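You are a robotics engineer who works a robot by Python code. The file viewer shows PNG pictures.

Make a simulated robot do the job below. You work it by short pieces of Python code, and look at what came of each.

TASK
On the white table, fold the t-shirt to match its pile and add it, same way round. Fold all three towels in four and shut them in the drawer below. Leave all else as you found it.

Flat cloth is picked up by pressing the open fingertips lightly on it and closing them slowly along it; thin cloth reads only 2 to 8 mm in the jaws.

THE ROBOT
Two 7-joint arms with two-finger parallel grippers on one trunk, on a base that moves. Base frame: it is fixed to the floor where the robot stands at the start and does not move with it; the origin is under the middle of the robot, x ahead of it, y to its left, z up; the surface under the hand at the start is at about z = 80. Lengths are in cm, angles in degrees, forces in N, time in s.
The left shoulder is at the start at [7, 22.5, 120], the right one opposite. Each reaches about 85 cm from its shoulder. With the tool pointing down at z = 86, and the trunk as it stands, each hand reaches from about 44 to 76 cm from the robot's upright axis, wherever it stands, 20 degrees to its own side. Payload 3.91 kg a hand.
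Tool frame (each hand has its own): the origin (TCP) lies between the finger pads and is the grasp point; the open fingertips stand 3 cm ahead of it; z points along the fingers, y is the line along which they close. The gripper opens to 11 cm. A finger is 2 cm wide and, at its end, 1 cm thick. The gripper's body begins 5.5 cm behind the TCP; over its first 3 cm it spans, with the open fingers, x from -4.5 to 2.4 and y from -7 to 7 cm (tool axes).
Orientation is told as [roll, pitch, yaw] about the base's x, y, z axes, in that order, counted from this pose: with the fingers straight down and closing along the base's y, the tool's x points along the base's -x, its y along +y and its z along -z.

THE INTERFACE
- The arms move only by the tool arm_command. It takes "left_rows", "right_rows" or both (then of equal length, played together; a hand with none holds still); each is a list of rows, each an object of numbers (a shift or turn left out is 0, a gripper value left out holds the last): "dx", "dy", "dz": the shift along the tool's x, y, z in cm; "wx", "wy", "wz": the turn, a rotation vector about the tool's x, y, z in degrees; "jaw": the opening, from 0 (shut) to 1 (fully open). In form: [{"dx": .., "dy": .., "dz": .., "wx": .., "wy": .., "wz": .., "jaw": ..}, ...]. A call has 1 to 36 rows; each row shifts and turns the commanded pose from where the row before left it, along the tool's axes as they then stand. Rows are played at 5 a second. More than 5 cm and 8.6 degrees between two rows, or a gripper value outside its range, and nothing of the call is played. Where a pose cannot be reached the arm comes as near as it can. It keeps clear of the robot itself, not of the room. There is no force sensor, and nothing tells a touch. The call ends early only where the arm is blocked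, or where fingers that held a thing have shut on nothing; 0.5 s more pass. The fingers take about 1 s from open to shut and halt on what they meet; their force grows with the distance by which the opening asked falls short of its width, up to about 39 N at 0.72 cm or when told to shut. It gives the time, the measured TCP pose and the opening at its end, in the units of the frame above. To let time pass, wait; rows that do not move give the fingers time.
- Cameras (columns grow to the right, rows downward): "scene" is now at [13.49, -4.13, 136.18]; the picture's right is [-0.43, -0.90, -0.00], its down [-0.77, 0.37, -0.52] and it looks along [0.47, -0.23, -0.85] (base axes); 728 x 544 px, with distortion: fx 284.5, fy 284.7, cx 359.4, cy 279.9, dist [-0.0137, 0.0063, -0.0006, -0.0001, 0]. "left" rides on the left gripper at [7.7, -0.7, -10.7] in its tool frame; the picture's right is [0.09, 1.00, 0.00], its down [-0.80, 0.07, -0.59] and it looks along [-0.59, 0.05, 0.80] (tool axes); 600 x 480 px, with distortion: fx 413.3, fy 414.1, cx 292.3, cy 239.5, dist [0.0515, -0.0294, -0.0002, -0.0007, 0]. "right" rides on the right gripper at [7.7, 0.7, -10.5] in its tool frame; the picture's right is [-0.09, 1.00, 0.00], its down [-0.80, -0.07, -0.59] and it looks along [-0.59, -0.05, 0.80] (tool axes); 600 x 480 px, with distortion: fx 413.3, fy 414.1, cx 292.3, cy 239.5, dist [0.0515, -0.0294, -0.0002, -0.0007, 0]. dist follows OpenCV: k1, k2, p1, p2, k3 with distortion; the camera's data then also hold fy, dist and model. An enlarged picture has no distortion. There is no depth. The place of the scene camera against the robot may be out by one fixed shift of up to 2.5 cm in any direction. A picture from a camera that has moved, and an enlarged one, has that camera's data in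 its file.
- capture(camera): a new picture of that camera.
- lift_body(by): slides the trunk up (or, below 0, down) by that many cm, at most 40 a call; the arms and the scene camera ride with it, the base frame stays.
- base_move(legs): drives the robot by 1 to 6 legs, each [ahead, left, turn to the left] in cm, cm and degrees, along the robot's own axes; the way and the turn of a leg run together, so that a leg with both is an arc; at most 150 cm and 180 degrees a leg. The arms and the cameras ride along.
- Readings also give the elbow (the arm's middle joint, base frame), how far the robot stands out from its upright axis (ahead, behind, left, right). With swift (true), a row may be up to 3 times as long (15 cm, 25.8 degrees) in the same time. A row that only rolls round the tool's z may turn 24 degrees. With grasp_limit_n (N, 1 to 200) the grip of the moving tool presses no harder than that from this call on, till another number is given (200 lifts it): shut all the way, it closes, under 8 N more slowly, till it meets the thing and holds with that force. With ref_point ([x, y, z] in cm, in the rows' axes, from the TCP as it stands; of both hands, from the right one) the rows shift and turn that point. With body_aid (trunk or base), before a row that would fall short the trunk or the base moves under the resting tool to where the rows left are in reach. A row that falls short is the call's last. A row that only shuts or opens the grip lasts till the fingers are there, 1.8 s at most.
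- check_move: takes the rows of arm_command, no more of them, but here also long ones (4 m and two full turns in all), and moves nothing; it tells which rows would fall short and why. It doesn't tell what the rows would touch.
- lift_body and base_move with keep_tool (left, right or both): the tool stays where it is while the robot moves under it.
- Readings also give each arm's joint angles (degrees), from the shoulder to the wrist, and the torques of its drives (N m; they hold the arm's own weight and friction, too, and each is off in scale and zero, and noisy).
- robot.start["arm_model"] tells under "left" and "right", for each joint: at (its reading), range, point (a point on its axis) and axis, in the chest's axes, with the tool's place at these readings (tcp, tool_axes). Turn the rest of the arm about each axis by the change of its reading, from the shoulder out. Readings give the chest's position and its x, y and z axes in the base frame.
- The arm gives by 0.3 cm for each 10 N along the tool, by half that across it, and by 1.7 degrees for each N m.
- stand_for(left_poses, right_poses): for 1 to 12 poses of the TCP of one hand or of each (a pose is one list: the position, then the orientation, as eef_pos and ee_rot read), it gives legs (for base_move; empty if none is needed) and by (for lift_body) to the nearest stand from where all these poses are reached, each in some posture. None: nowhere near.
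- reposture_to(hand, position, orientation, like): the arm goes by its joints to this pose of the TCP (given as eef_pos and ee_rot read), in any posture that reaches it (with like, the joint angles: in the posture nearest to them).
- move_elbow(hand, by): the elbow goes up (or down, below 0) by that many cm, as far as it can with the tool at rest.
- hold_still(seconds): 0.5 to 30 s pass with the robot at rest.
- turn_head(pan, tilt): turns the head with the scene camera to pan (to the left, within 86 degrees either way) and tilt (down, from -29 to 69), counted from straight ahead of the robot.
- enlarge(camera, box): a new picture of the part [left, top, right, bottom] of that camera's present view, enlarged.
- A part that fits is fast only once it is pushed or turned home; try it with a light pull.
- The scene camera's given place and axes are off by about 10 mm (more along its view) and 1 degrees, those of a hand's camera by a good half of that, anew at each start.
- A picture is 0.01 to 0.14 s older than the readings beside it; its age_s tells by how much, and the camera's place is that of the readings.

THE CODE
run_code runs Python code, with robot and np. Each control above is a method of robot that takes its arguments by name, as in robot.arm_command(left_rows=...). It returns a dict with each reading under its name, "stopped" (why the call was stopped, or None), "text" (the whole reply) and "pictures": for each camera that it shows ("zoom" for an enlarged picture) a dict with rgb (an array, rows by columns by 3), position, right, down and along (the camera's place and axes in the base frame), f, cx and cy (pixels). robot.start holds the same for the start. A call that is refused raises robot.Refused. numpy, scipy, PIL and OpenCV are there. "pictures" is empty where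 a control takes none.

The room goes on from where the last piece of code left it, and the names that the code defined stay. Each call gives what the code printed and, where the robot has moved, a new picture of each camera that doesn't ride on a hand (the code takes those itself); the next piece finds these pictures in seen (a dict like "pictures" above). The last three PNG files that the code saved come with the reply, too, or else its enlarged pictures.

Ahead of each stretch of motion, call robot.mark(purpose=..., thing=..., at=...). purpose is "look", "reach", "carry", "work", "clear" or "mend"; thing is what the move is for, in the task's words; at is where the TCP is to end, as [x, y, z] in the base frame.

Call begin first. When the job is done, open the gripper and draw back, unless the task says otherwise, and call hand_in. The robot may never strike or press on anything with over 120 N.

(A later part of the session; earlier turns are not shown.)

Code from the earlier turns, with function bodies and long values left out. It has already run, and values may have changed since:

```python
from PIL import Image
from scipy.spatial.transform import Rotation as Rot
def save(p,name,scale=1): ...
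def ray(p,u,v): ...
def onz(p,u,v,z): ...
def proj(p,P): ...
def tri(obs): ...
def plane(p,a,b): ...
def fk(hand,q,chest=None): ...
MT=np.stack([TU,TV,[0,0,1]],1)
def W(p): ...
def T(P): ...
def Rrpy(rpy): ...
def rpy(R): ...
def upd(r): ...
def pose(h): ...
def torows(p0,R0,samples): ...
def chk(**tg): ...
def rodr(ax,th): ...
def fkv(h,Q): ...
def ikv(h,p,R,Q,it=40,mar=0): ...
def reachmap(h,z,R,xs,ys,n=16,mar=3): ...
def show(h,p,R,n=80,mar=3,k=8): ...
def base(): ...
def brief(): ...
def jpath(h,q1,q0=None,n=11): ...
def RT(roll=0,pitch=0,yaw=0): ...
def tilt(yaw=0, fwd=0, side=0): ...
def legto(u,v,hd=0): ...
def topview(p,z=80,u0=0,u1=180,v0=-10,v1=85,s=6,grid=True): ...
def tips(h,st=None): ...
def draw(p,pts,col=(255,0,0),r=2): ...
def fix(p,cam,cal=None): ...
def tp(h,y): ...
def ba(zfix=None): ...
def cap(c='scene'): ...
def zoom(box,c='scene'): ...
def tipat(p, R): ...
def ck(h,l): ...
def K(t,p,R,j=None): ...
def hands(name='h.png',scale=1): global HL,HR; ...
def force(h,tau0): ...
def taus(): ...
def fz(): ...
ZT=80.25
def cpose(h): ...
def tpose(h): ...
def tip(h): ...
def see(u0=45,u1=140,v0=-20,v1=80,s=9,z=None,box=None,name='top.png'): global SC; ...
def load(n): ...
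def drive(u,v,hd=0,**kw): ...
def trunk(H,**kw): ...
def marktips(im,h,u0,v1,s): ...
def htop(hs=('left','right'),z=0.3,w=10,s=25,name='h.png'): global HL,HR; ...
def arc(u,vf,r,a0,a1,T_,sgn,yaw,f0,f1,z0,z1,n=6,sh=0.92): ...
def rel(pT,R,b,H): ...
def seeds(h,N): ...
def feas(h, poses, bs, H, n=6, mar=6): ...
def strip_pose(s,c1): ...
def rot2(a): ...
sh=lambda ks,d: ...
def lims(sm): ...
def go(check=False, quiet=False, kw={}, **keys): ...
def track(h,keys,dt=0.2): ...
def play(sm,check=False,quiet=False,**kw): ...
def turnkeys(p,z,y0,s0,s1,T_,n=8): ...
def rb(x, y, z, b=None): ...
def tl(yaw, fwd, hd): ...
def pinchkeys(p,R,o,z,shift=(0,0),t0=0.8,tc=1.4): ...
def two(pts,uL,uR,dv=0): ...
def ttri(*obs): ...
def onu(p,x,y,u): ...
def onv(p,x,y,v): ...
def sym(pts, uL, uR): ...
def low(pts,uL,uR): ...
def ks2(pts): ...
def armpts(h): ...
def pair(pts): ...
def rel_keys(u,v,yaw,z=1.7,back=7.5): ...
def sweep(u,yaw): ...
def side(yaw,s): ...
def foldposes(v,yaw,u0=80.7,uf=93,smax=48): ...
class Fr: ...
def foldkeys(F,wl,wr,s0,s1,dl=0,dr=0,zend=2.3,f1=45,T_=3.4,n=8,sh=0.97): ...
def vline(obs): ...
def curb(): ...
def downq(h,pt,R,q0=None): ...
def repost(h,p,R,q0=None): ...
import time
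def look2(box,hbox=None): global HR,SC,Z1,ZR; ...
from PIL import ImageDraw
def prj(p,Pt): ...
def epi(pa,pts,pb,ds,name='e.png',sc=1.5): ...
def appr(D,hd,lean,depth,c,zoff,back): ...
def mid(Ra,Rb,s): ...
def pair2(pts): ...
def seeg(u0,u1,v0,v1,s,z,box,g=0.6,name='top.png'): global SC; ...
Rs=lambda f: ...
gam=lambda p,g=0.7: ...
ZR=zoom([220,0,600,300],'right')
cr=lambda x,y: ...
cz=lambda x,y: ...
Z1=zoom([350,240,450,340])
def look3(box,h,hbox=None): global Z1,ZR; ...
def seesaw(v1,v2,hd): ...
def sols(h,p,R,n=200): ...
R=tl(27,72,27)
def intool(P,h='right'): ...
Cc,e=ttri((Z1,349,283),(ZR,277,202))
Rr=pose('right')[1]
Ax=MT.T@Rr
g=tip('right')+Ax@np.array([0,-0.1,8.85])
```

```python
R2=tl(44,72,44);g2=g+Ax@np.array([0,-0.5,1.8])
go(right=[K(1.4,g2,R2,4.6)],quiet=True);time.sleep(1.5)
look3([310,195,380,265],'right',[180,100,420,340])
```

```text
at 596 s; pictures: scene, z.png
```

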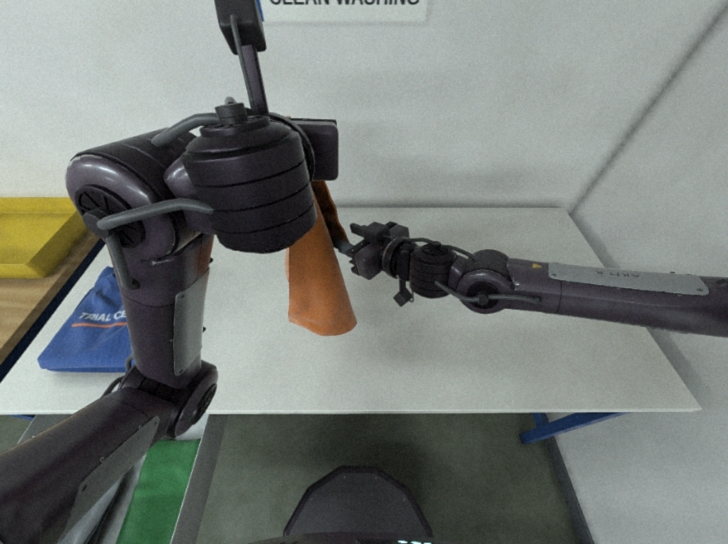

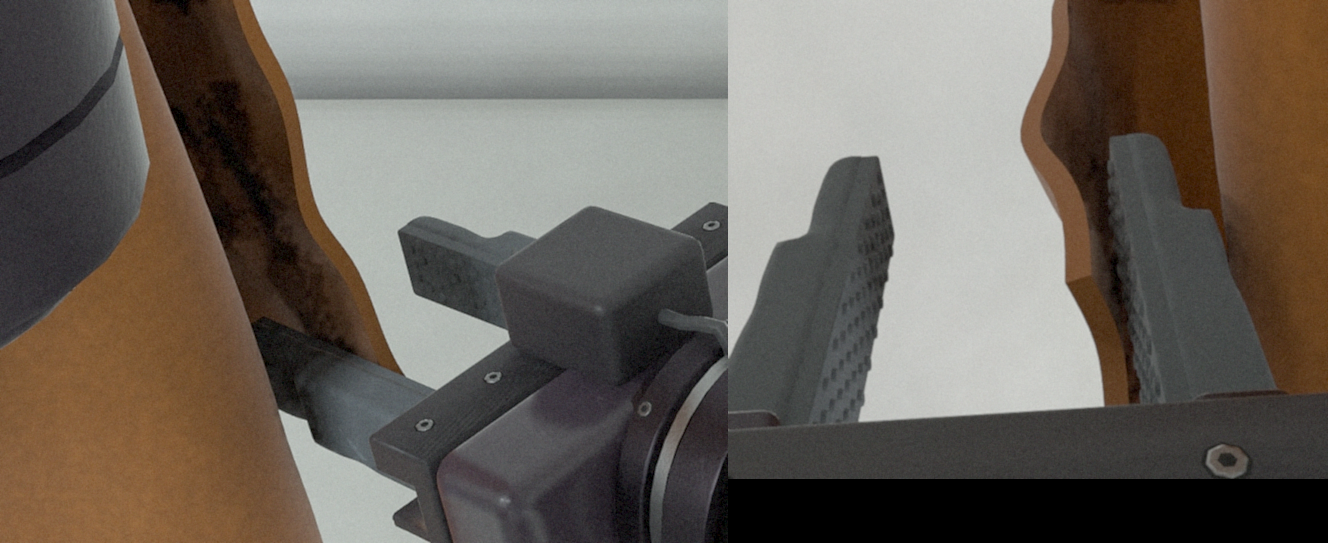

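```python
r=ray(ZR,350,280);r/=np.linalg.norm(r);o=np.array(ZR['position'])
print([intool(T(o+r*s)-[0,0,ZT]) for s in (10,11,12,13,14)])
r=ray(Z1,395,365);r/=np.linalg.norm(r);o=np.array(Z1['position'])
print([intool(T(o+r*s)-[0,0,ZT]) for s in np.arange(52,60,1.)])
```

```text
[array([ 2.53,  1.3 , -6.51]), array([ 1.93,  1.33, -5.71]), array([ 1.32,  1.35, -4.91]), array([ 0.72,  1.38, -4.11]), array([ 0.12,  1.4 , -3.32])]
[array([-1.87,  2.84, -6.23]), array([-1.36,  2.37, -5.51]), array([-0.86,  1.91, -4.78]), array([-0.35,  1.44, -4.06]), array([ 0.16,  0.98, -3.33]), array([ 0.66,  0.51, -2.6 ]), array([ 1.17,  0.05, -1.88]), array([ 1.68, -0.42, -1.15])]
at 596 s; pictures: none, as the robot has not moved
```

```python
Ax=MT.T@pose('right')[1];g3=tip('right')+Ax@np.array([0,1.2,0])
go(right=[K(1.0,g3,R2,0),K(1.3,g3,R2,0)])
HR=cap('right');save(gam(HR),'h.png')
def OF(O,al):
    a=np.radians(al);w=np.array([np.cos(a),np.sin(a),0]);s=np.array([-np.sin(a),np.cos(a),0])
    return lambda ww,ss,z:np.array([O[0],O[1],0])+ww*w+ss*s+[0,0,z]
def RRo(al,f,sk=22):  # right hand: leaned by f about the edge, fingers turned by sk toward the other hand in the cloth's plane
    R0=tl(al+90,f,al);return R0@Rot.from_euler('y',-sk,degrees=True).as_matrix()
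def RLo(al,phi,th): return tl(al-90-180-phi,90-th,al-90)
print((MT.T@RRo(0,58)).T.round(2));print((MT.T@RLo(0,0,15)).T.round(2));print((MT.T@RLo(0,90,45)).T.round(2))
```

```text
t 599.6 base uv [ 92.6  -33.84] hd -0.2 chest z 137.8 stopped None
  left T [ 84.21  16.63 137.06] rpyT [-14.6  73.7 171.1] open 0.3 q [  38    5  -24  132  -62 -108  -99]
  right T [ 90.25  21.97 113.99] rpyT [  0.9 -71.8  43.3] open 0.35 q [  73   44 -102  110    7  -24   76]
[[ 0.93  0.32 -0.2 ]
 [-0.   -0.53 -0.85]
 [-0.37  0.79 -0.49]]
[[ 0.26  0.    0.97]
 [ 0.   -1.    0.  ]
 [ 0.97  0.   -0.26]]
[[ 0.   -1.    0.  ]
 [-0.71 -0.   -0.71]
 [ 0.71  0.   -0.71]]
at 600 s; pictures: scene, h.png
```

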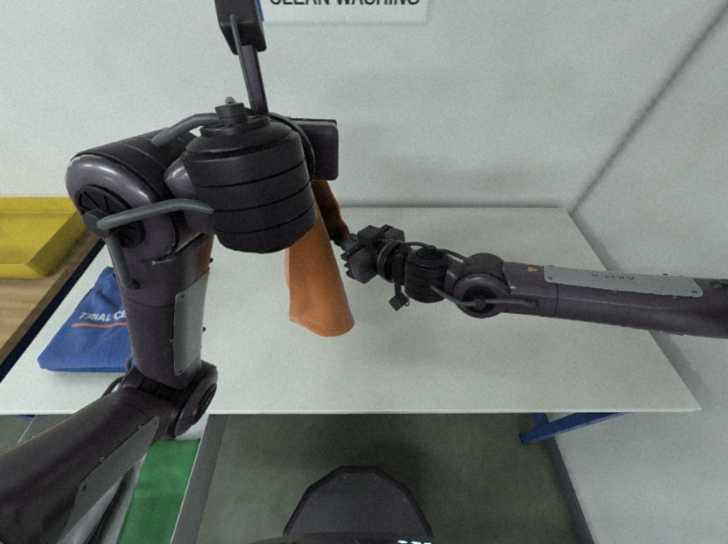

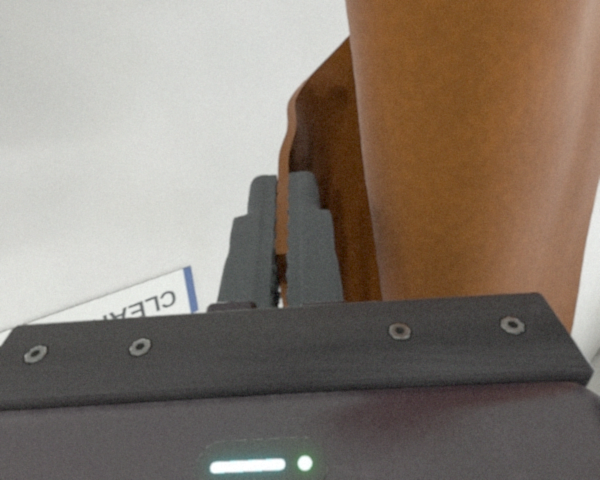

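```python
def orange_keys(O,al):
    P=OF(O,al)
    def kf(t,s,z,f,phi,th,dz,ds=0,wl=-11.4,wr=11.7):
        return K(t,P(wl,s+ds,z+dz),RLo(al,phi,th),0),K(t,P(wr,s,z),RRo(al,f),0)
    Lm=mid(pose('left')[1],RLo(al,0,18),0.5);Rm=mid(pose('right')[1],RRo(al,58),0.5)
    a,b=kf(3.4,-3,47,58,0,18,1.8)
    pl=(tip('left')+P(-11.4,-3,48.8))/2;pr=(tip('right')+P(11.7,-3,47))/2+[1,0,0]
    A=[(K(1.7,pl,Lm,0),K(1.7,pr,Rm,0)),(a,b)]
    B=[kf(0.9,1,41.3,58,5,20,1.8),kf(2.1,11,30,55,20,25,1.8),kf(3.4,21,18.5,52,40,32,1.6,-0.5)]
    C=[kf(0.8,17,14.8,50,55,36,1.2,-1.2),kf(1.7,11,8.5,50,72,41,0.6,-1.9),kf(2.7,3.9,2,50,88,45,-0.3,-2.4)]
    return A,B,C
def asd(seq):
    L=[];R_=[];t=0
    for S in seq:
        for a,b in S: L.append((a[0]+t,)+a[1:]);R_.append((b[0]+t,)+b[1:])
        t=L[-1][0]
    return dict(left=L,right=R_)
for O,al in [((96,18),30),((96,22),30),((96,20),20),((98,20),40),((94,22),10),((94,22),0)]:
    print(O,al,go(check=True,**asd(orange_keys(O,al)))[:420])
```

```text
(96, 18) 30 n 48: left hand would fall short: row 4, 5, 6, 7, 8, 9, 10, 11, 12, 13, 14, 15, 16, 17, 18, 19, 20, 21, 22, 23, 24 (row 4: the arm would meet the robot's body; short by 1.7 cm and 8.0 degrees; another posture of the arm reaches the last pose; with body_aid the robot looks for a place from which the rows are in reach)
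(96, 22) 30 n 48: left hand would fall short: row 4, 5, 6, 7, 8, 9, 10, 11, 12, 13, 14, 15, 16, 17, 18, 19, 20, 21, 22, 23, 24 (row 4: the arm would meet the robot's body; short by 0.9 cm and 6.0 degrees; another posture of the arm reaches the last pose; with body_aid the robot looks for a place from which the rows are in reach)
right hand would fall short: row 17, 18, 19 (row 17: the arm is stretched; short by 2.7 cm and 1.0 de
(96, 20) 20 n 48: left hand would fall short: row 3, 4, 5, 6, 7, 8, 9, 10, 11, 12, 13, 14, 15, 16, 17, 18, 19, 20, 21, 22, 23, 24 (row 3: the arm would meet the robot's body; short by 0.3 cm and 3.0 degrees; another posture of the arm reaches the last pose; with body_aid the robot looks for a place from which the rows are in reach)
(98, 20) 40 n 48: left hand would fall short: row 4, 5, 6, 7, 8, 9, 10, 11, 12, 13, 14, 15, 23, 24 (row 4: the arm would meet the robot's body; short by 0.9 cm and 4.0 degrees; another posture of the arm reaches the last pose; with body_aid the robot looks for a place from which the rows are in reach)
right hand would fall short: row 17, 18, 19, 20, 21 (row 17: the arm is stretched; short by 3.4 cm and 1.0 degrees; another postu
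(94, 22) 10 n 48: left hand would fall short: row 3, 4, 5, 6, 7, 8, 9, 10, 11, 12, 13, 14, 15, 16, 17, 18, 23, 24 (row 3: the arm would meet the robot's body; short by 1.2 cm and 11.0 degrees; another posture of the arm reaches the last pose; with body_aid the robot looks for a place from which the rows are in reach)
(94, 22) 0 n 48: left hand would fall short: row 3, 4, 5, 6, 7, 8, 9, 10, 11, 12, 13, 14, 15, 16, 17, 18, 19, 20, 21, 22, 23, 24 (row 3: the arm would meet the robot's body; short by 1.1 cm and 9.0 degrees; another posture of the arm reaches the last pose; with body_aid the robot looks for a place from which the rows are in reach)
at 602 s; pictures: scene
```

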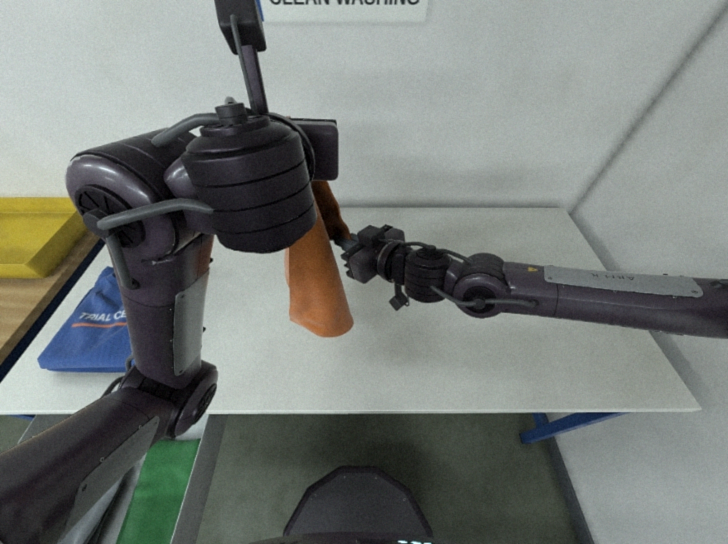

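```python
def orange_keys(O,al,vm=27):
    P=OF(O,al)
    def kf(t,s,z,f,phi,th,dz,ds=0,wl=-11.4,wr=11.7):
        return K(t,P(wl,s+ds,z+dz),RLo(al,phi,th),0),K(t,P(wr,s,z),RRo(al,f),0)
    Lm=mid(pose('left')[1],RLo(al,0,18),0.45);Rm=mid(pose('right')[1],RRo(al,58),0.45)
    a,b=kf(3.6,-3,47,58,0,18,1.8)
    pl=np.array([85.5,vm,53.]);pr=np.array([97,vm+1.5,37.5])
    A=[(K(1.7,pl,Lm,0),K(1.7,pr,Rm,0)),(a,b)]
    B=[kf(0.9,1,41.3,58,5,20,1.8),kf(2.1,11,30,55,20,25,1.8),kf(3.4,21,18.5,52,40,32,1.6,-0.5)]
    C=[kf(0.8,17,14.8,50,55,36,1.2,-1.2),kf(1.7,11,8.5,50,72,41,0.6,-1.9),kf(2.7,3.9,2,50,88,45,-0.3,-2.4)]
    return A,B,C
import re
def sh(tx): return re.sub(r'row (\d+), (\d+, )+(\d+)',r'row \1-\3',tx).replace('with body_aid the robot looks for a place from which the rows are in reach','')
for O,al in [((98,19),30),((100,19),25),((98,21),20),((96,22),10),((96,22),0),((100,20),15)]:
    print(O,al,sh(go(check=True,**asd(orange_keys(O,al)))))
```

```text
(98, 19) 30 n 49: left hand would fall short: row 23-25 (row 23: joint 3, 7 at its end (1 is at the shoulder); short by 1.8 cm and 3.0 degrees; another posture of the arm reaches the last pose; )
(100, 19) 25 n 49: left hand would fall short: row 23-25 (row 23: joint 3, 7 at its end (1 is at the shoulder); short by 1.5 cm and 2.0 degrees; another posture of the arm reaches the last pose; )
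(98, 21) 20 n 49: left hand would fall short: row 23-25 (row 23: joint 3, 7 at its end (1 is at the shoulder); short by 1.5 cm and 2.0 degrees; another posture of the arm reaches the last pose; )
(96, 22) 10 n 49: left hand would fall short: row 17-25 (row 17: the arm is stretched; short by 2.7 cm and 4.0 degrees; another posture of the arm reaches the last pose; )
(96, 22) 0 n 49: left hand would fall short: row 16-23 (row 16: the arm is stretched; short by 4.4 cm and 5.0 degrees; another posture of the arm reaches the last pose; )
(100, 20) 15 n 49: left hand would fall short: row 23-25 (row 23: joint 3, 7 at its end (1 is at the shoulder); short by 1.7 cm and 3.0 degrees; another posture of the arm reaches the last pose; )
at 603 s; pictures: scene
```

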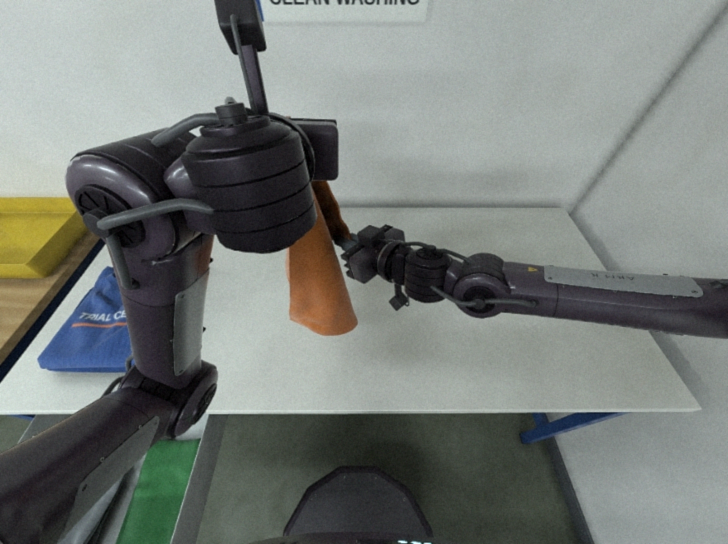

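```python
O=(98,19);al=30;P=OF(O,al)
def kf(t,s,z,f,phi,th,dz,ds=0,wl=-11.4,wr=11.7):
    return K(t,P(wl,s+ds,z+dz),RLo(al,phi,th),0),K(t,P(wr,s,z),RRo(al,f),0)
A,B,C=orange_keys(O,al)
B=[kf(0.9,1,41.3,58,3,20,1.8),kf(2.1,11,30,55,12,25,1.8),kf(3.4,21,18.5,52,25,32,1.6,-0.5)]
for pe in (60,50,40):
    C=[kf(0.8,17,14.8,50,32,36,1.2,-1.0),kf(1.7,11,8.5,50,(32+pe)/2,41,0.7,-1.7),kf(2.7,3.9,2,50,pe,44,0.2,-2.2)]
    tx=go(check=True,**asd([A,B,C]));print(pe,sh(tx))
    if 'short' not in tx: break
if 'short' not in tx:
    robot.mark(purpose='work',thing='spread the orange towel',at=[float(x) for x in W(P(11.7,-3,ZT+47))])
    go(**asd([A]));time.sleep(2);hands('h.png');Z1=zoom([220,120,520,400]);save(gam(Z1,0.85),'z.png')
```

```text
60 n 49: every row is in reach
t 607.8 base uv [ 92.6  -33.84] hd -0.2 chest z 137.9 stopped None
  left T [ 87.17   9.26 130.01] rpyT [  0.3  71.7 120.2] open 0.3 q [  22   36   -2  138  -71  -11 -102]
  right T [111.78  20.67 128.8 ] rpyT [-59.8 -11.2 139. ] open 0.35 q [ 114   78 -109  114  -32   20    8]
at 610 s; pictures: scene, h.png, z.png
```

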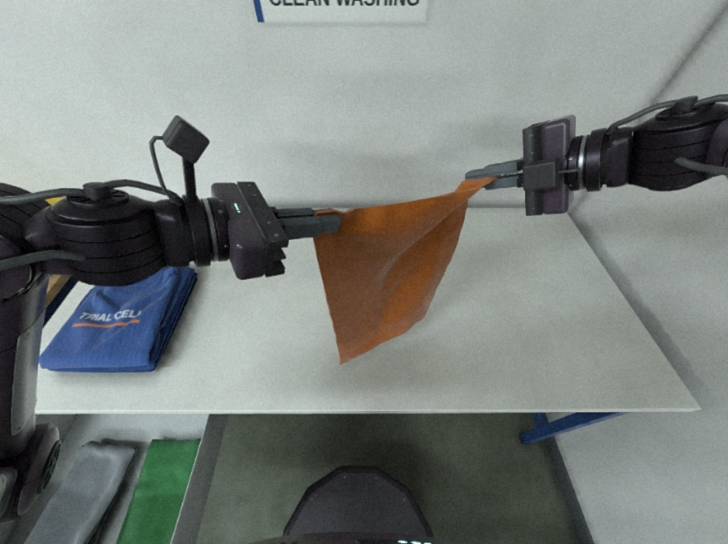

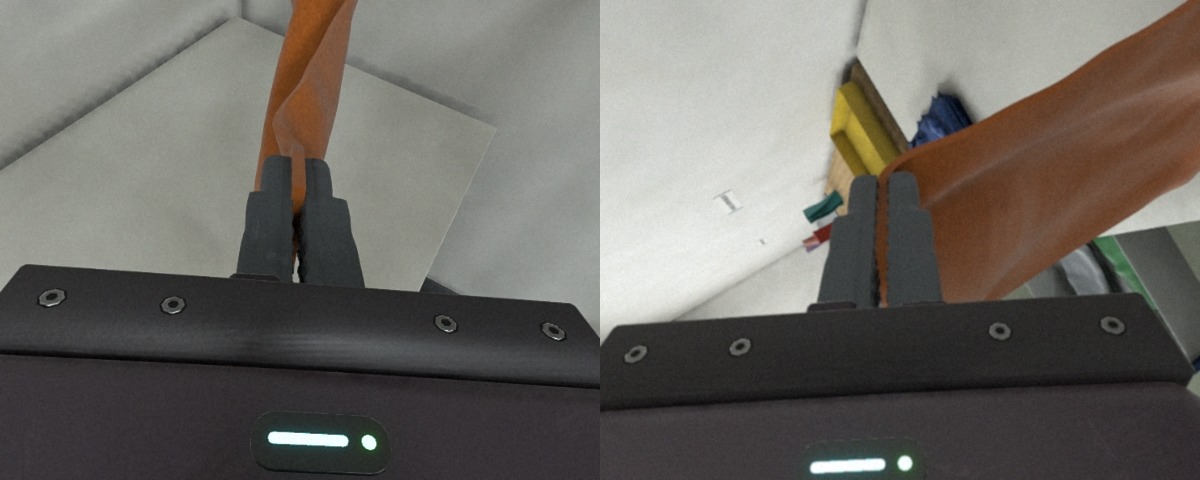

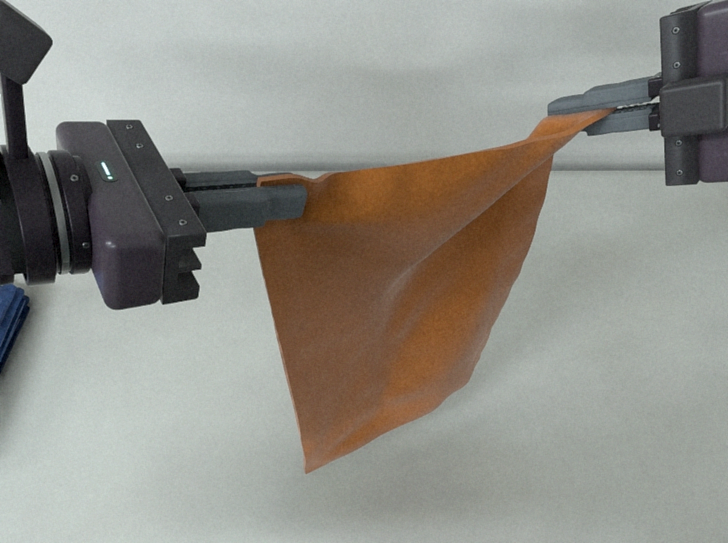

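```python
Z1=zoom([220,120,520,400]);save(gam(Z1,0.85),'z.png')
a_=np.radians(al);wv=np.array([np.cos(a_),np.sin(a_),0]);sv=np.array([-np.sin(a_),np.cos(a_),0])
def loc(p): d=np.array(p)-[O[0],O[1],0];return np.array([d@wv,d@sv,d[2]]).round(1)
for px in [(306,472),(468,385),(400,428)]:
    print(px,[loc(T(onz(Z1,*px,ZT+z))-[0,0,ZT]) for z in (3,5,7,9)])
def seeF(box,z=0.3,w0=-25,w1=25,s0=-12,s1=38,sc=18,name='top.png',pic=None):
    import cv2
    p=zoom(box) if pic is None else pic
    ww,ss=np.meshgrid(np.arange(w0,w1,1/sc),np.arange(s1,s0,-1/sc))
    Pt=np.array([O[0],O[1],ZT+z])+ww[...,None]*wv+ss[...,None]*sv
    o=W(np.zeros(3));M=np.array([W(e)-o for e in np.eye(3)])
    Pw=Pt@M+o-np.array(p['position']);d=Pw@np.array(p['along'])
    x=p['cx']+p['f']*(Pw@np.array(p['right']))/d;y=p['cy']+p.get('fy',p['f'])*(Pw@np.array(p['down']))/d
    im=Image.fromarray(cv2.remap(gam(p,0.85),x.astype(np.float32),y.astype(np.float32),cv2.INTER_CUBIC));dr=ImageDraw.Draw(im)
    for k in range(int(np.ceil(w0/5))*5,w1,5): dr.line([((k-w0)*sc,0),((k-w0)*sc,im.height)],fill=(200,200,0));dr.text(((k-w0)*sc+2,2),str(k),fill='red')
    for k in range(int(np.ceil(s0/5))*5,s1,5): dr.line([(0,(s1-k)*sc),(im.width,(s1-k)*sc)],fill=(200,200,0));dr.text((2,(s1-k)*sc+2),str(k),fill='red')
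    im.save(name);return p
```

```text
(306, 472) [array([-13.6,  -3.4,   3. ]), array([-13.9,  -4.2,   5. ]), array([-14.1,  -4.9,   7. ]), array([-14.4,  -5.6,   9. ])]
(468, 385) [array([13. , -3.6,  3. ]), array([12. , -4.3,  5. ]), array([11. , -5.1,  7. ]), array([ 9.9, -5.8,  9. ])]
(400, 428) [array([ 0.6, -4.3,  3. ]), array([-0.1, -5. ,  5. ]), array([-0.7, -5.8,  7. ]), array([-1.4, -6.5,  9. ])]
at 610 s; pictures: z.png
```

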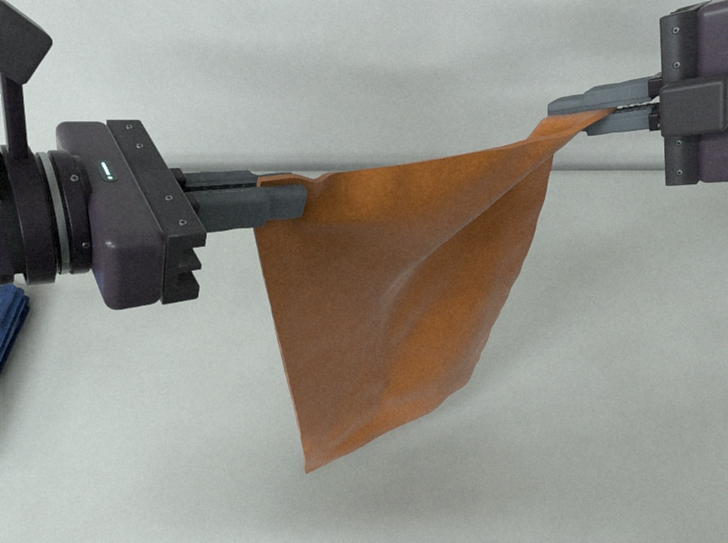

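```python
robot.mark(purpose='work',thing='fold the orange towel in half',at=[float(x) for x in W(P(11.7,4,ZT+2))])
B=[kf(1.0,2,41.6,58,3,20,1.8),kf(2.2,12,30.5,55,12,25,1.8),kf(3.5,21.5,19.5,52,25,32,1.6,-0.5)]
tx=go(check=True,**asd([B,C]));print(sh(tx))
if 'short' not in tx:
    go(**asd([B]));hands('h.png');Z1=seeF([240,200,480,400]);save(gam(Z1,.85),'z.png')
```

```text
n 31: every row is in reach
t 614.7 base uv [ 92.6  -33.84] hd -0.2 chest z 137.91 stopped None
  left T [ 75.76  30.36 102.99] rpyT [-34.5  50.6  78.4] open 0.3 q [  42   40  -43   69  -49   12 -171]
  right T [ 99.54  42.25 101.55] rpyT [-54.2 -13.  137.6] open 0.33 q [  74   12 -113   29   -5   35    8]
at 615 s; pictures: scene, h.png, top.png, z.png
```

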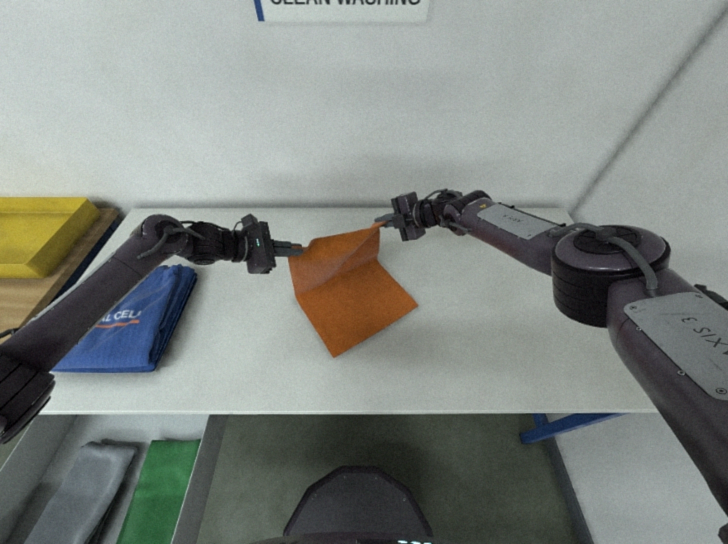

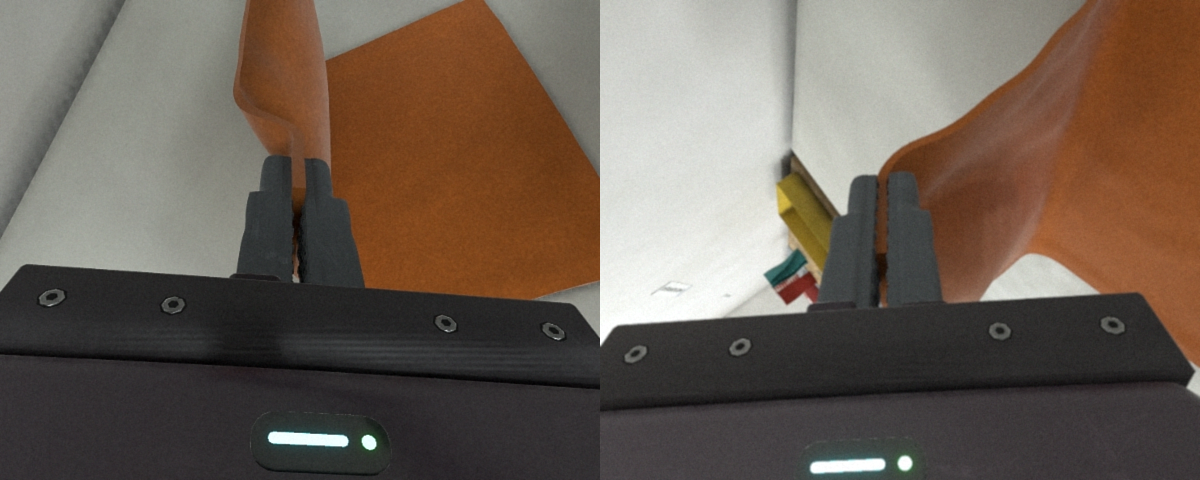

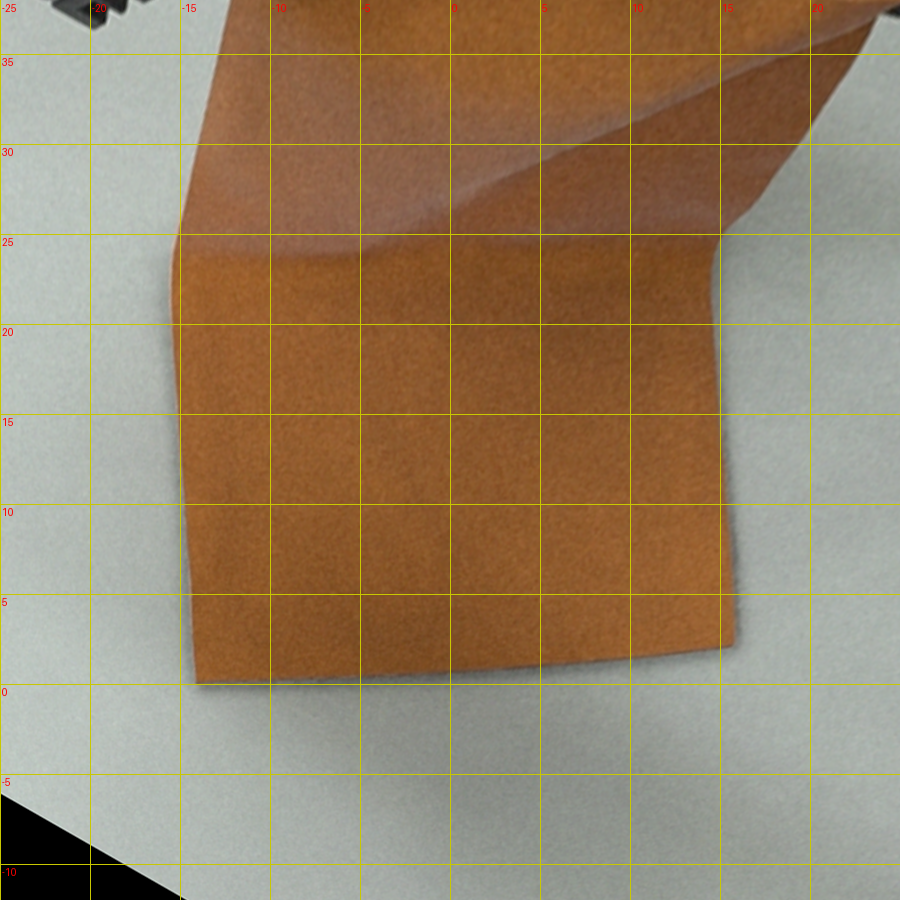

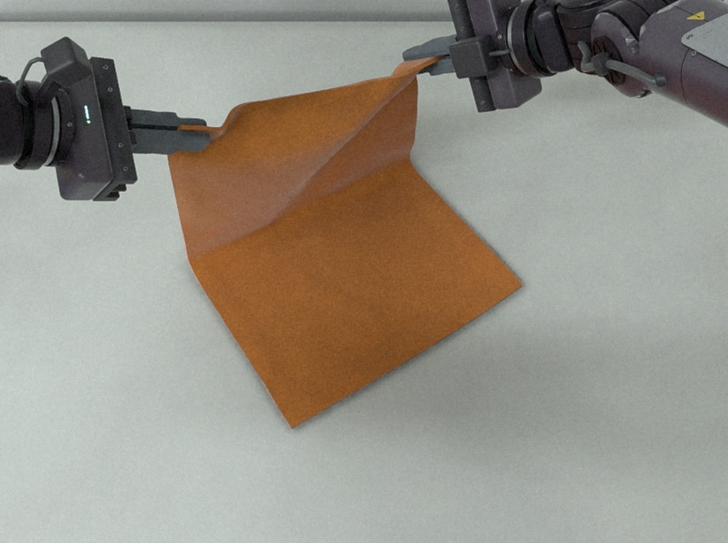

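```python
O=tuple(P(0.85,1.0,0)[:2]);al=33.7;P=OF(O,al)
a_=np.radians(al);wv=np.array([np.cos(a_),np.sin(a_),0]);sv=np.array([-np.sin(a_),np.cos(a_),0])
for pe in (58,50,42):
    C=[kf(1.0,16.5,15,50,30,36,1.2,-1.0,-11.7,11.7),kf(1.9,10.8,8.7,50,(30+pe)/2,41,0.7,-1.7,-11.7,11.8),kf(3.0,4.1,2,50,pe,44,0.2,-2.2,-11.7,11.8)]
    tx=go(check=True,**asd([C]));print(pe,sh(tx))
    if 'short' not in tx: break
go(**asd([C]));hands('h.png');Z1=seeF([240,200,480,400]);save(gam(Z1,.85),'z.png')
```

```text
58 n 15: every row is in reach
t 619.6 base uv [ 92.6  -33.84] hd -0.2 chest z 137.85 stopped None
  left T [85.46 14.19 84.42] rpyT [-41.1  22.3  57.2] open 0.3 q [  57   39 -115   84    4   -4 -173]
  right T [107.77  29.08  84.  ] rpyT [-52.2 -14.2 140.6] open 0.33 q [  55   23 -113   34    8   37   -2]
at 620 s; pictures: scene, h.png, top.png, z.png
```

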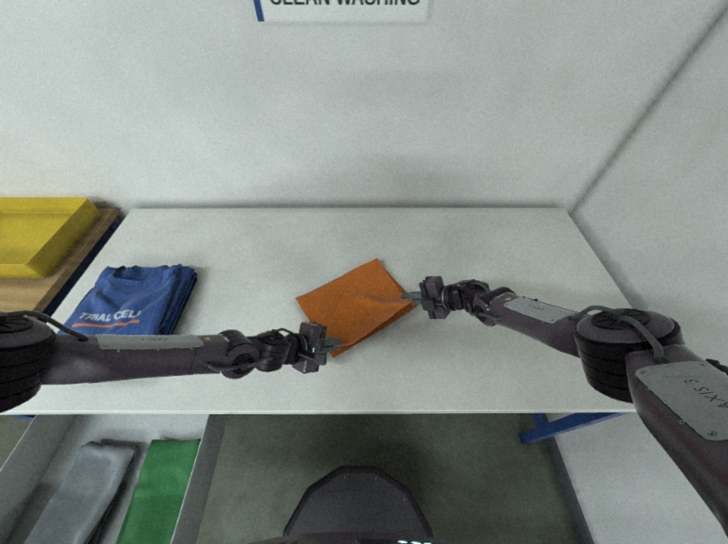

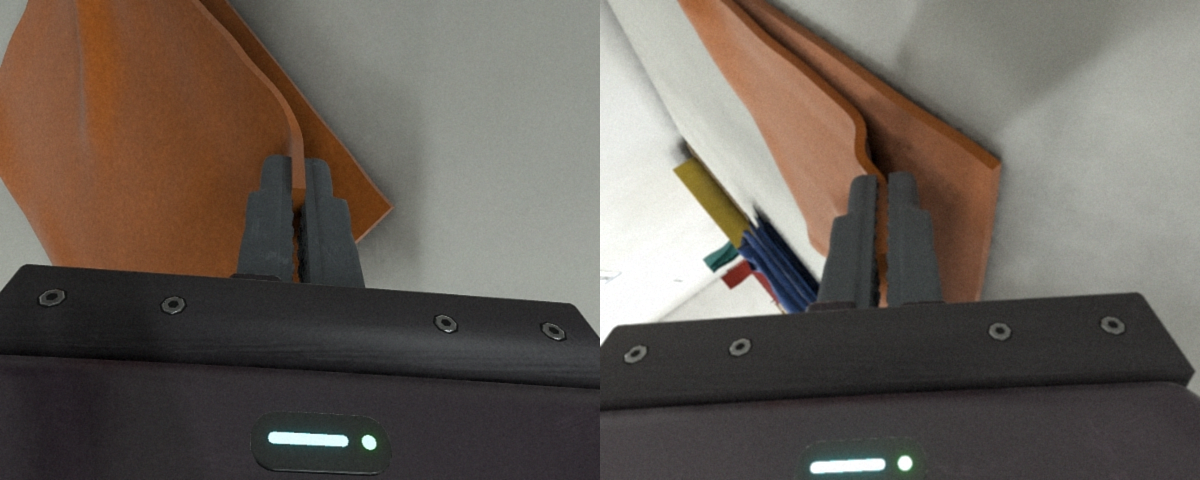

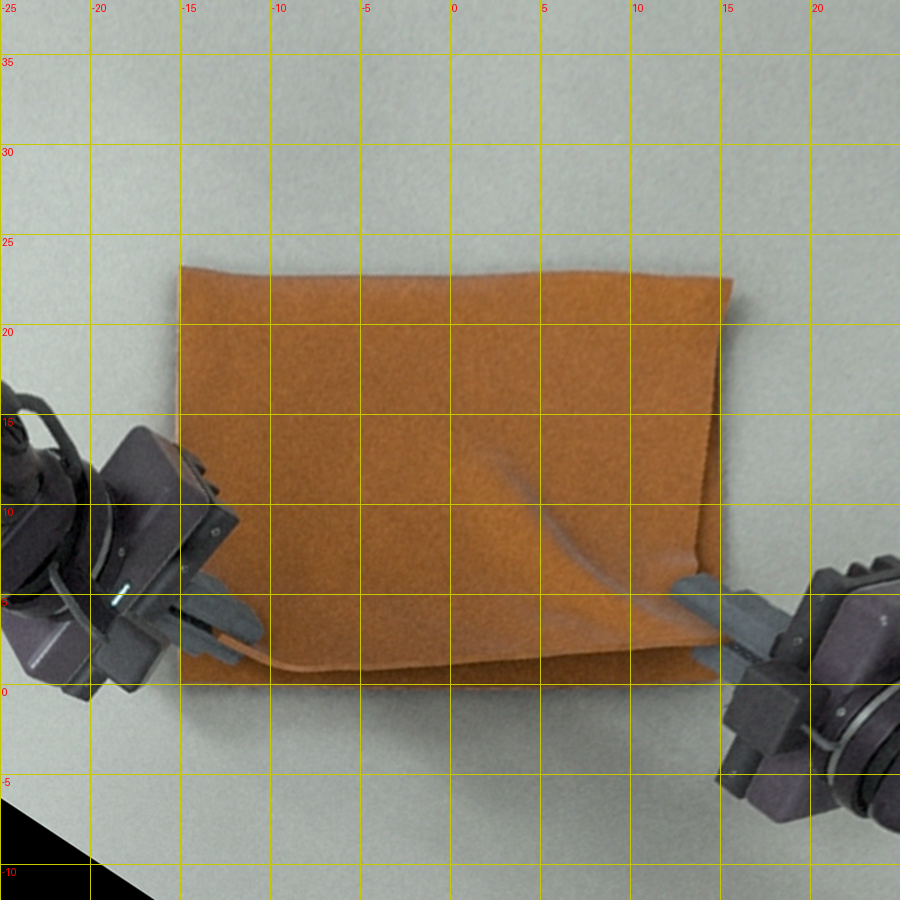

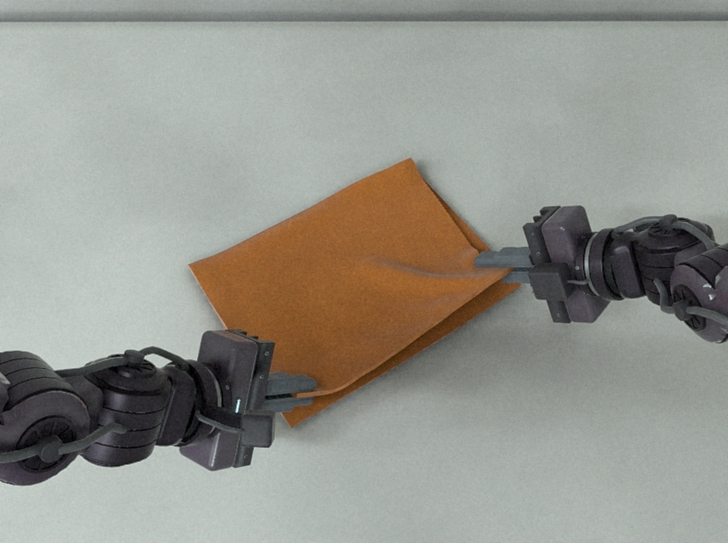

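```python
Rl=pose('left')[1];Rr=RRo(al,52,15)
go(right=[K(0.8,P(13.1,3.9,1.9),Rr,0)],quiet=True)
robot.mark(purpose='clear',thing='orange towel',at=[float(x) for x in W(P(17,-3,ZT+10))])
kk=dict(left=[K(0.8,P(-11.9,1.7,2.6),Rl,2.2),K(1.7,P(-17,0.6,3.2),Rl,2.6),K(3.4,P(-19,6,12),tl(al-90-170,30,al-90),5)],
        right=[K(0.8,P(13.2,3.6,2.4),Rr,2.2),K(1.7,P(15.2,-2.5,3.0),Rr,2.6),K(3.4,P(14,-5,12),tl(al+55,28,al),5)])
tx=go(check=True,**kk);print(sh(tx))
go(**kk);Z1=seeF([240,200,480,400]);save(gam(Z1,.85),'z.png')
```

```text
n 19: every row is in reach
t 626.3 base uv [ 92.6  -33.84] hd -0.2 chest z 137.93 stopped None
  left T [77.82 13.89 94.8 ] rpyT [  5.7  29.7 134.9] open 5.08 q [  71   55 -106  103  -31  -10  -99]
  right T [113.51  22.7   94.85] rpyT [-23.3 -15.8  91.9] open 5.03 q [  77   50 -110   90  -32   -9   36]
at 626 s; pictures: scene, top.png, z.png
```

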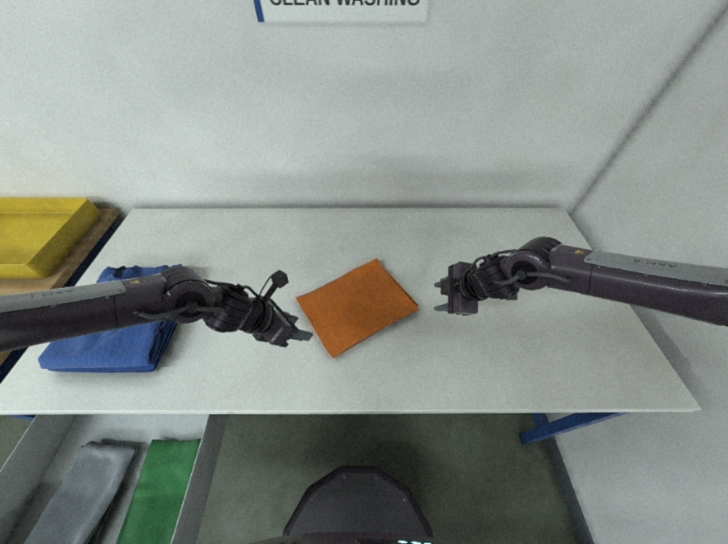

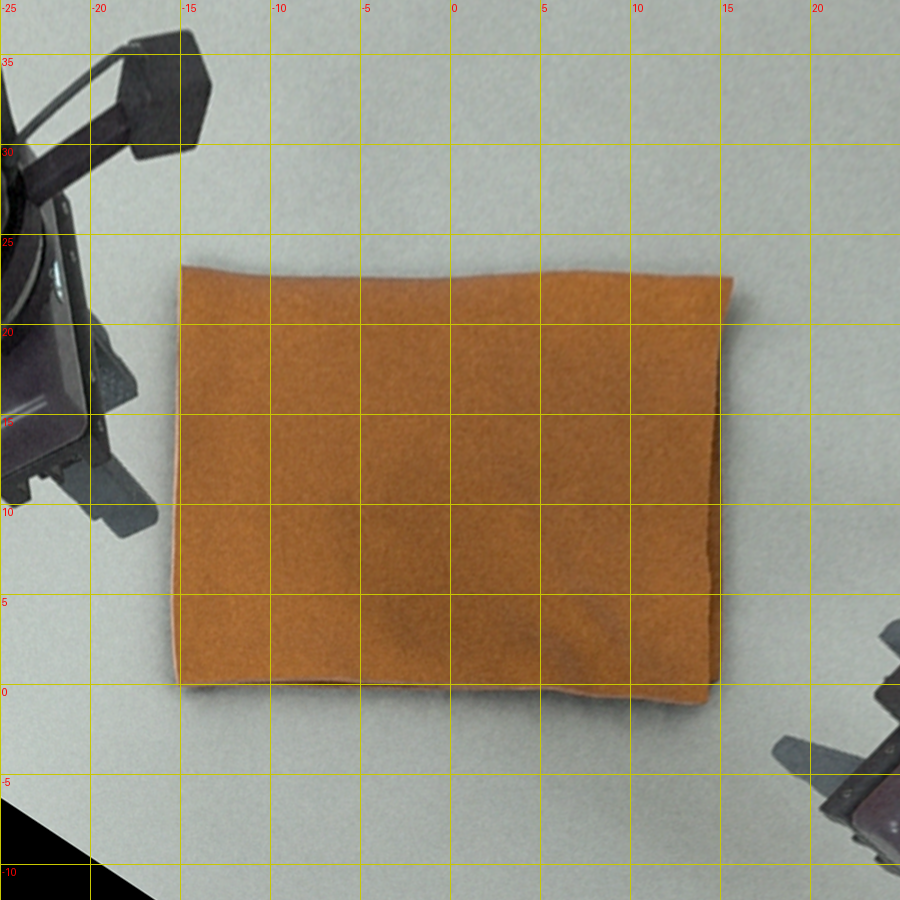

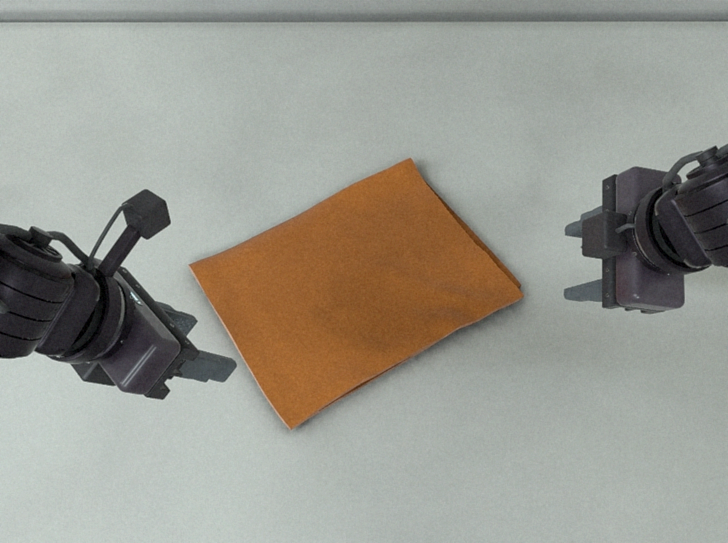

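```python
robot.mark(purpose='reach',thing='middle of the orange towel',at=[float(x) for x in W(P(0,11,ZT+3))])
drive(76,-16.5,-20)
Z1=seeF([220,220,500,460]);save(gam(Z1,.85),'z.png')
def RP(h,ln=5):  # closing along w; cameras and bodies lean apart
    return tl(al+180,ln,al+180) if h=='left' else tl(al,ln,al)
sL,sR=18.6,3.6
kk=dict(left=[K(2.2,P(0,sL+0.5,6),RP('left'),6),K(3.0,P(0,sL,0.1),RP('left'),6)],right=[K(2.2,P(0,sR-0.5,6),RP('right'),6),K(3.0,P(0,sR,0.1),RP('right'),6)])
print(sh(go(check=True,**kk)));print((MT.T@RP('left')).T.round(2),(MT.T@RP('right')).T.round(2))
```

```text
t 628.7 base uv [ 75.66 -16.41] hd -19.8 chest z 137.93 stopped None
  left T [77.97 33.26 94.81] rpyT [  5.7  29.7 115.3] open 5.08 q [  71   55 -106  103  -31  -10  -99]
  right T [114.48  29.57  94.78] rpyT [-23.2 -15.8  72.3] open 5.03 q [  77   50 -110   90  -32   -9   36]
n 20: every row is in reach
[[-0.55  0.83 -0.09]
 [ 0.83  0.55  0.  ]
 [ 0.05 -0.07 -1.  ]] [[ 0.55 -0.83 -0.09]
 [-0.83 -0.55  0.  ]
 [-0.05  0.07 -1.  ]]
at 629 s; pictures: scene, top.png, z.png
```

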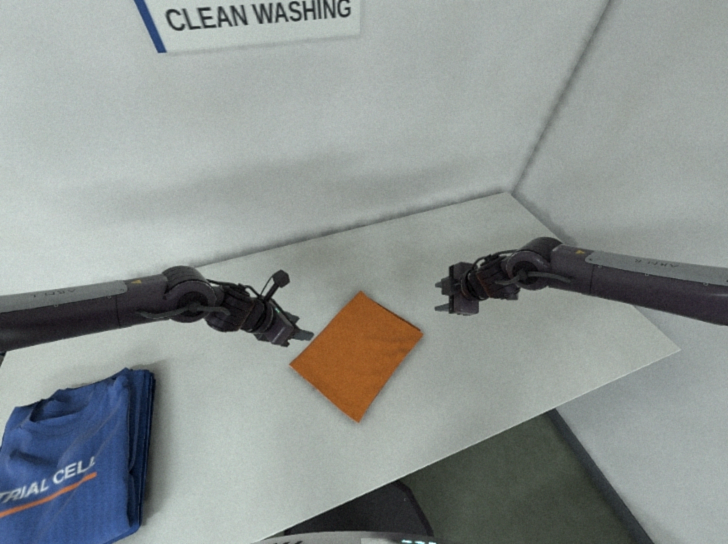

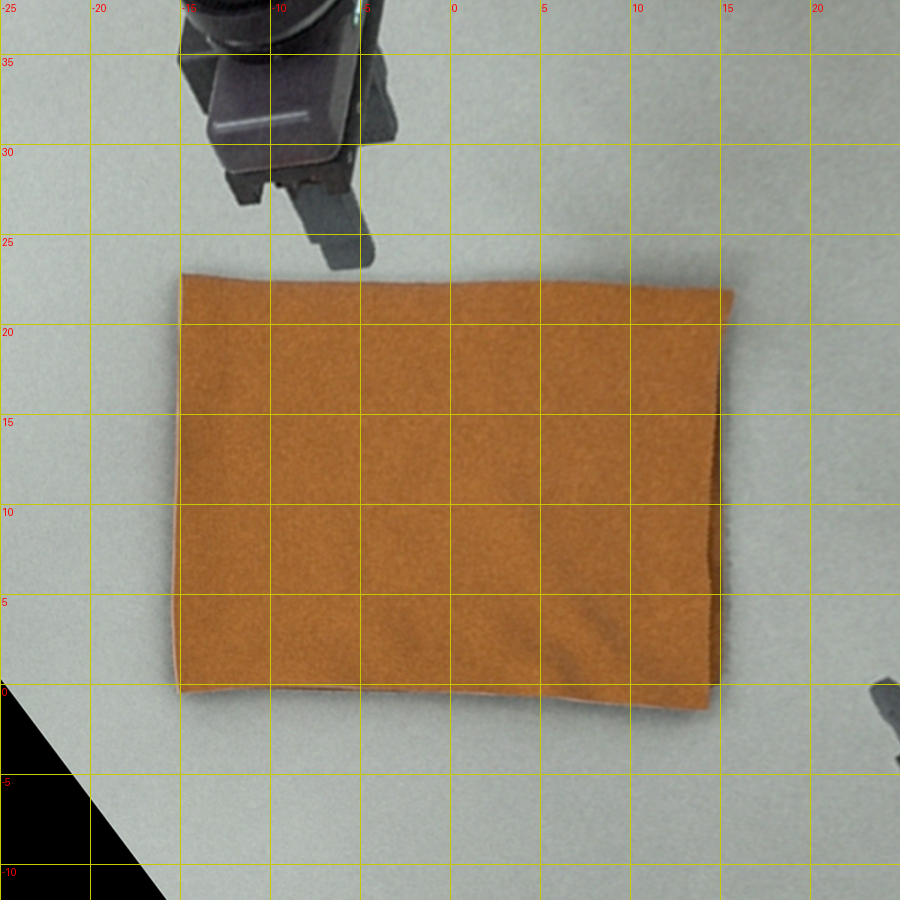

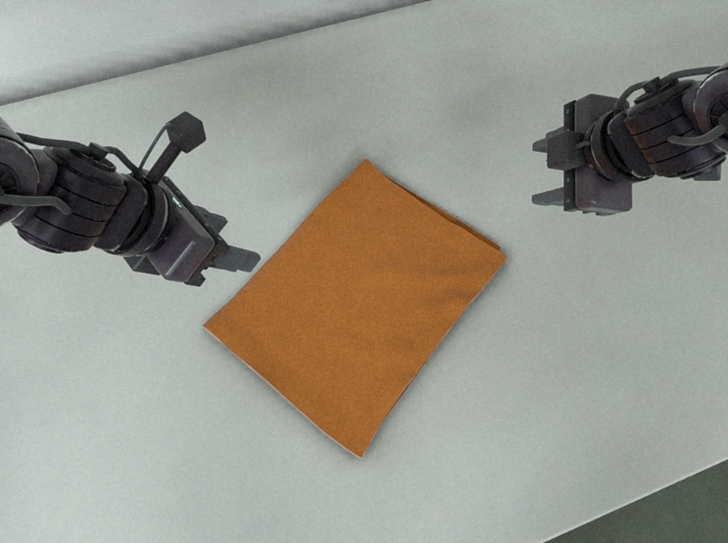

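```python
pL=lambda z:P(-0.05,18.2,z);pR=lambda z:P(-0.3,3.3,z)
go(left=[K(2.2,P(-0.5,18.8,6),RP('left'),6),K(2.9,pL(1.8),RP('left'),6)],right=[K(2.2,P(0.3,2.6,6),RP('right'),6),K(2.9,pR(1.8),RP('right'),6)])
t0=taus()
go(left=[K(0.6,pL(0.15),RP('left'),6)],right=[K(0.6,pR(0.15),RP('right'),6)],quiet=True);fz()
go(left=[K(0.2,pL(0.15),RP('left'),6),K(2.0,pL(0.15),RP('left'),0),K(2.4,pL(0.15),RP('left'),0)],right=[K(0.2,pR(0.15),RP('right'),6),K(2.0,pR(0.15),RP('right'),0),K(2.4,pR(0.15),RP('right'),0)]);fz()
hands('h.png');Z1=seeF([220,220,500,460])
```

```text
t 633.6 base uv [ 75.65 -16.42] hd -19.8 chest z 137.98 stopped None
  left T [87.97 35.56 85.12] rpyT [  -0.1   -5.  -146.3] open 5.97 q [ 60   6 -89  41 -66 -12  -6]
  right T [96.35 22.65 85.04] rpyT [ 0.2 -5.2 33.6] open 5.92 q [  62   22 -103   80  -56  -21   90]
[(0.41, array([-2.8, -0.9,  7.8]), 5.97), (0.46, array([ 2.1, -2.7,  8. ]), 5.9)]
t: 640.3
left_eef_pos: [50.33, -84.51, 83.76]
left_ee_rot: [0.2, -5.0, -179.6]
left_opening: 1.45
left_joint angles: [59.7, 3.8, -89.6, 35.7, -64.1, -10.9, -8.5]
left_joint torques: [15.42, -1.05, 4.67, 0.65, 0.22, -0.15, 0.09]
left_elbow: [51.3, -58.3, 122.8]
right_eef_pos: [34.97, -84.21, 83.82]
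right_ee_rot: [-0.1, -4.9, 0.7]
right_opening: 1.43
right_joint angles: [62.1, 20.7, -104.7, 77.1, -54.5, -20.2, 89.0]
right_joint torques: [11.12, -1.54, 3.73, 1.2, 0.35, 0.23, -0.23]
right_elbow: [7.9, -90.0, 124.1]
left joints allow a turn about the tool's z of: [200.0, -270.0]
right joints allow 
[]
t 640.3 base uv [ 75.65 -16.42] hd -19.8 chest z 137.94 stopped stopped in row 8 (left hand): the held thing left the tool; the commanded pose is now the measured one
  left T [88.07 35.76 83.76] rpyT [   0.2   -5.  -146.2] open 1.45 q [ 60   4 -90  36 -64 -11  -8]
  right T [96.28 22.77 83.82] rpyT [-0.1 -4.9 34.1] open 1.43 q [  62   21 -105   77  -54  -20   89]
Traceback (most recent call last):
  File "code184", line 5, in <module>
    go(left=[K(0.2,pL(0.15),RP('left'),6),K(2.0,pL(0.15),RP('left'),0),K(2.4,pL(0.15),RP('left'),0)],right=[K(0.2,pR(0.15),RP('right'),6),K(2.0,pR(0.15),RP('right'),0),K(2.4,pR(0.15),RP('right'),0)]);fz()
    ~~^^^^^^^^^^^^^^^^^^^^^^^^^^^^^^^^^^^^^^^^^^^^^^^^^^^^^^^^^^^^^^^^^^^^^^^^^^^^^^^^^^^^^^^^^^^^^^^^^^^^^^^^^^^^^^^^^^^^^^^^^^^^^^^^^^^^^^^^^^^^^^^^^^^^^^^^^^^^^^^^^^^^^^^^^^^^^^^^^^^^^^^^^^^^^^^^^
  File "code35", line 21, in go
    return play(sm,check=check,quiet=quiet,**kw)
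  File "code36", line 23, in play
    print(r['text'][:600]); print([l for l in r['text'].split('\n') if 'short' in l or 'block' in l]); brief(); raise RuntimeError('ended short: %s %s'%(r['stopped'],{h:-MT.T@v for h,v in e.items()}))
                                                                                                                ^^^^^^^^^^^^^^^^^^^^^^^^^^^^^^^^^^^^^^^^^^^^^^^^^^^^^^^^^^^^^^^^^^^^^^^^^^^^^^^^^^^^^^^^
RuntimeError: ended short: stopped in row 8 (left hand): the held thing left the tool; the commanded pose is now the measured one {'left': array([0.12, 0.13, 0.37]), 'right': array([-0.02,  0.12,  0.43])}
at 640 s; pictures: scene
```

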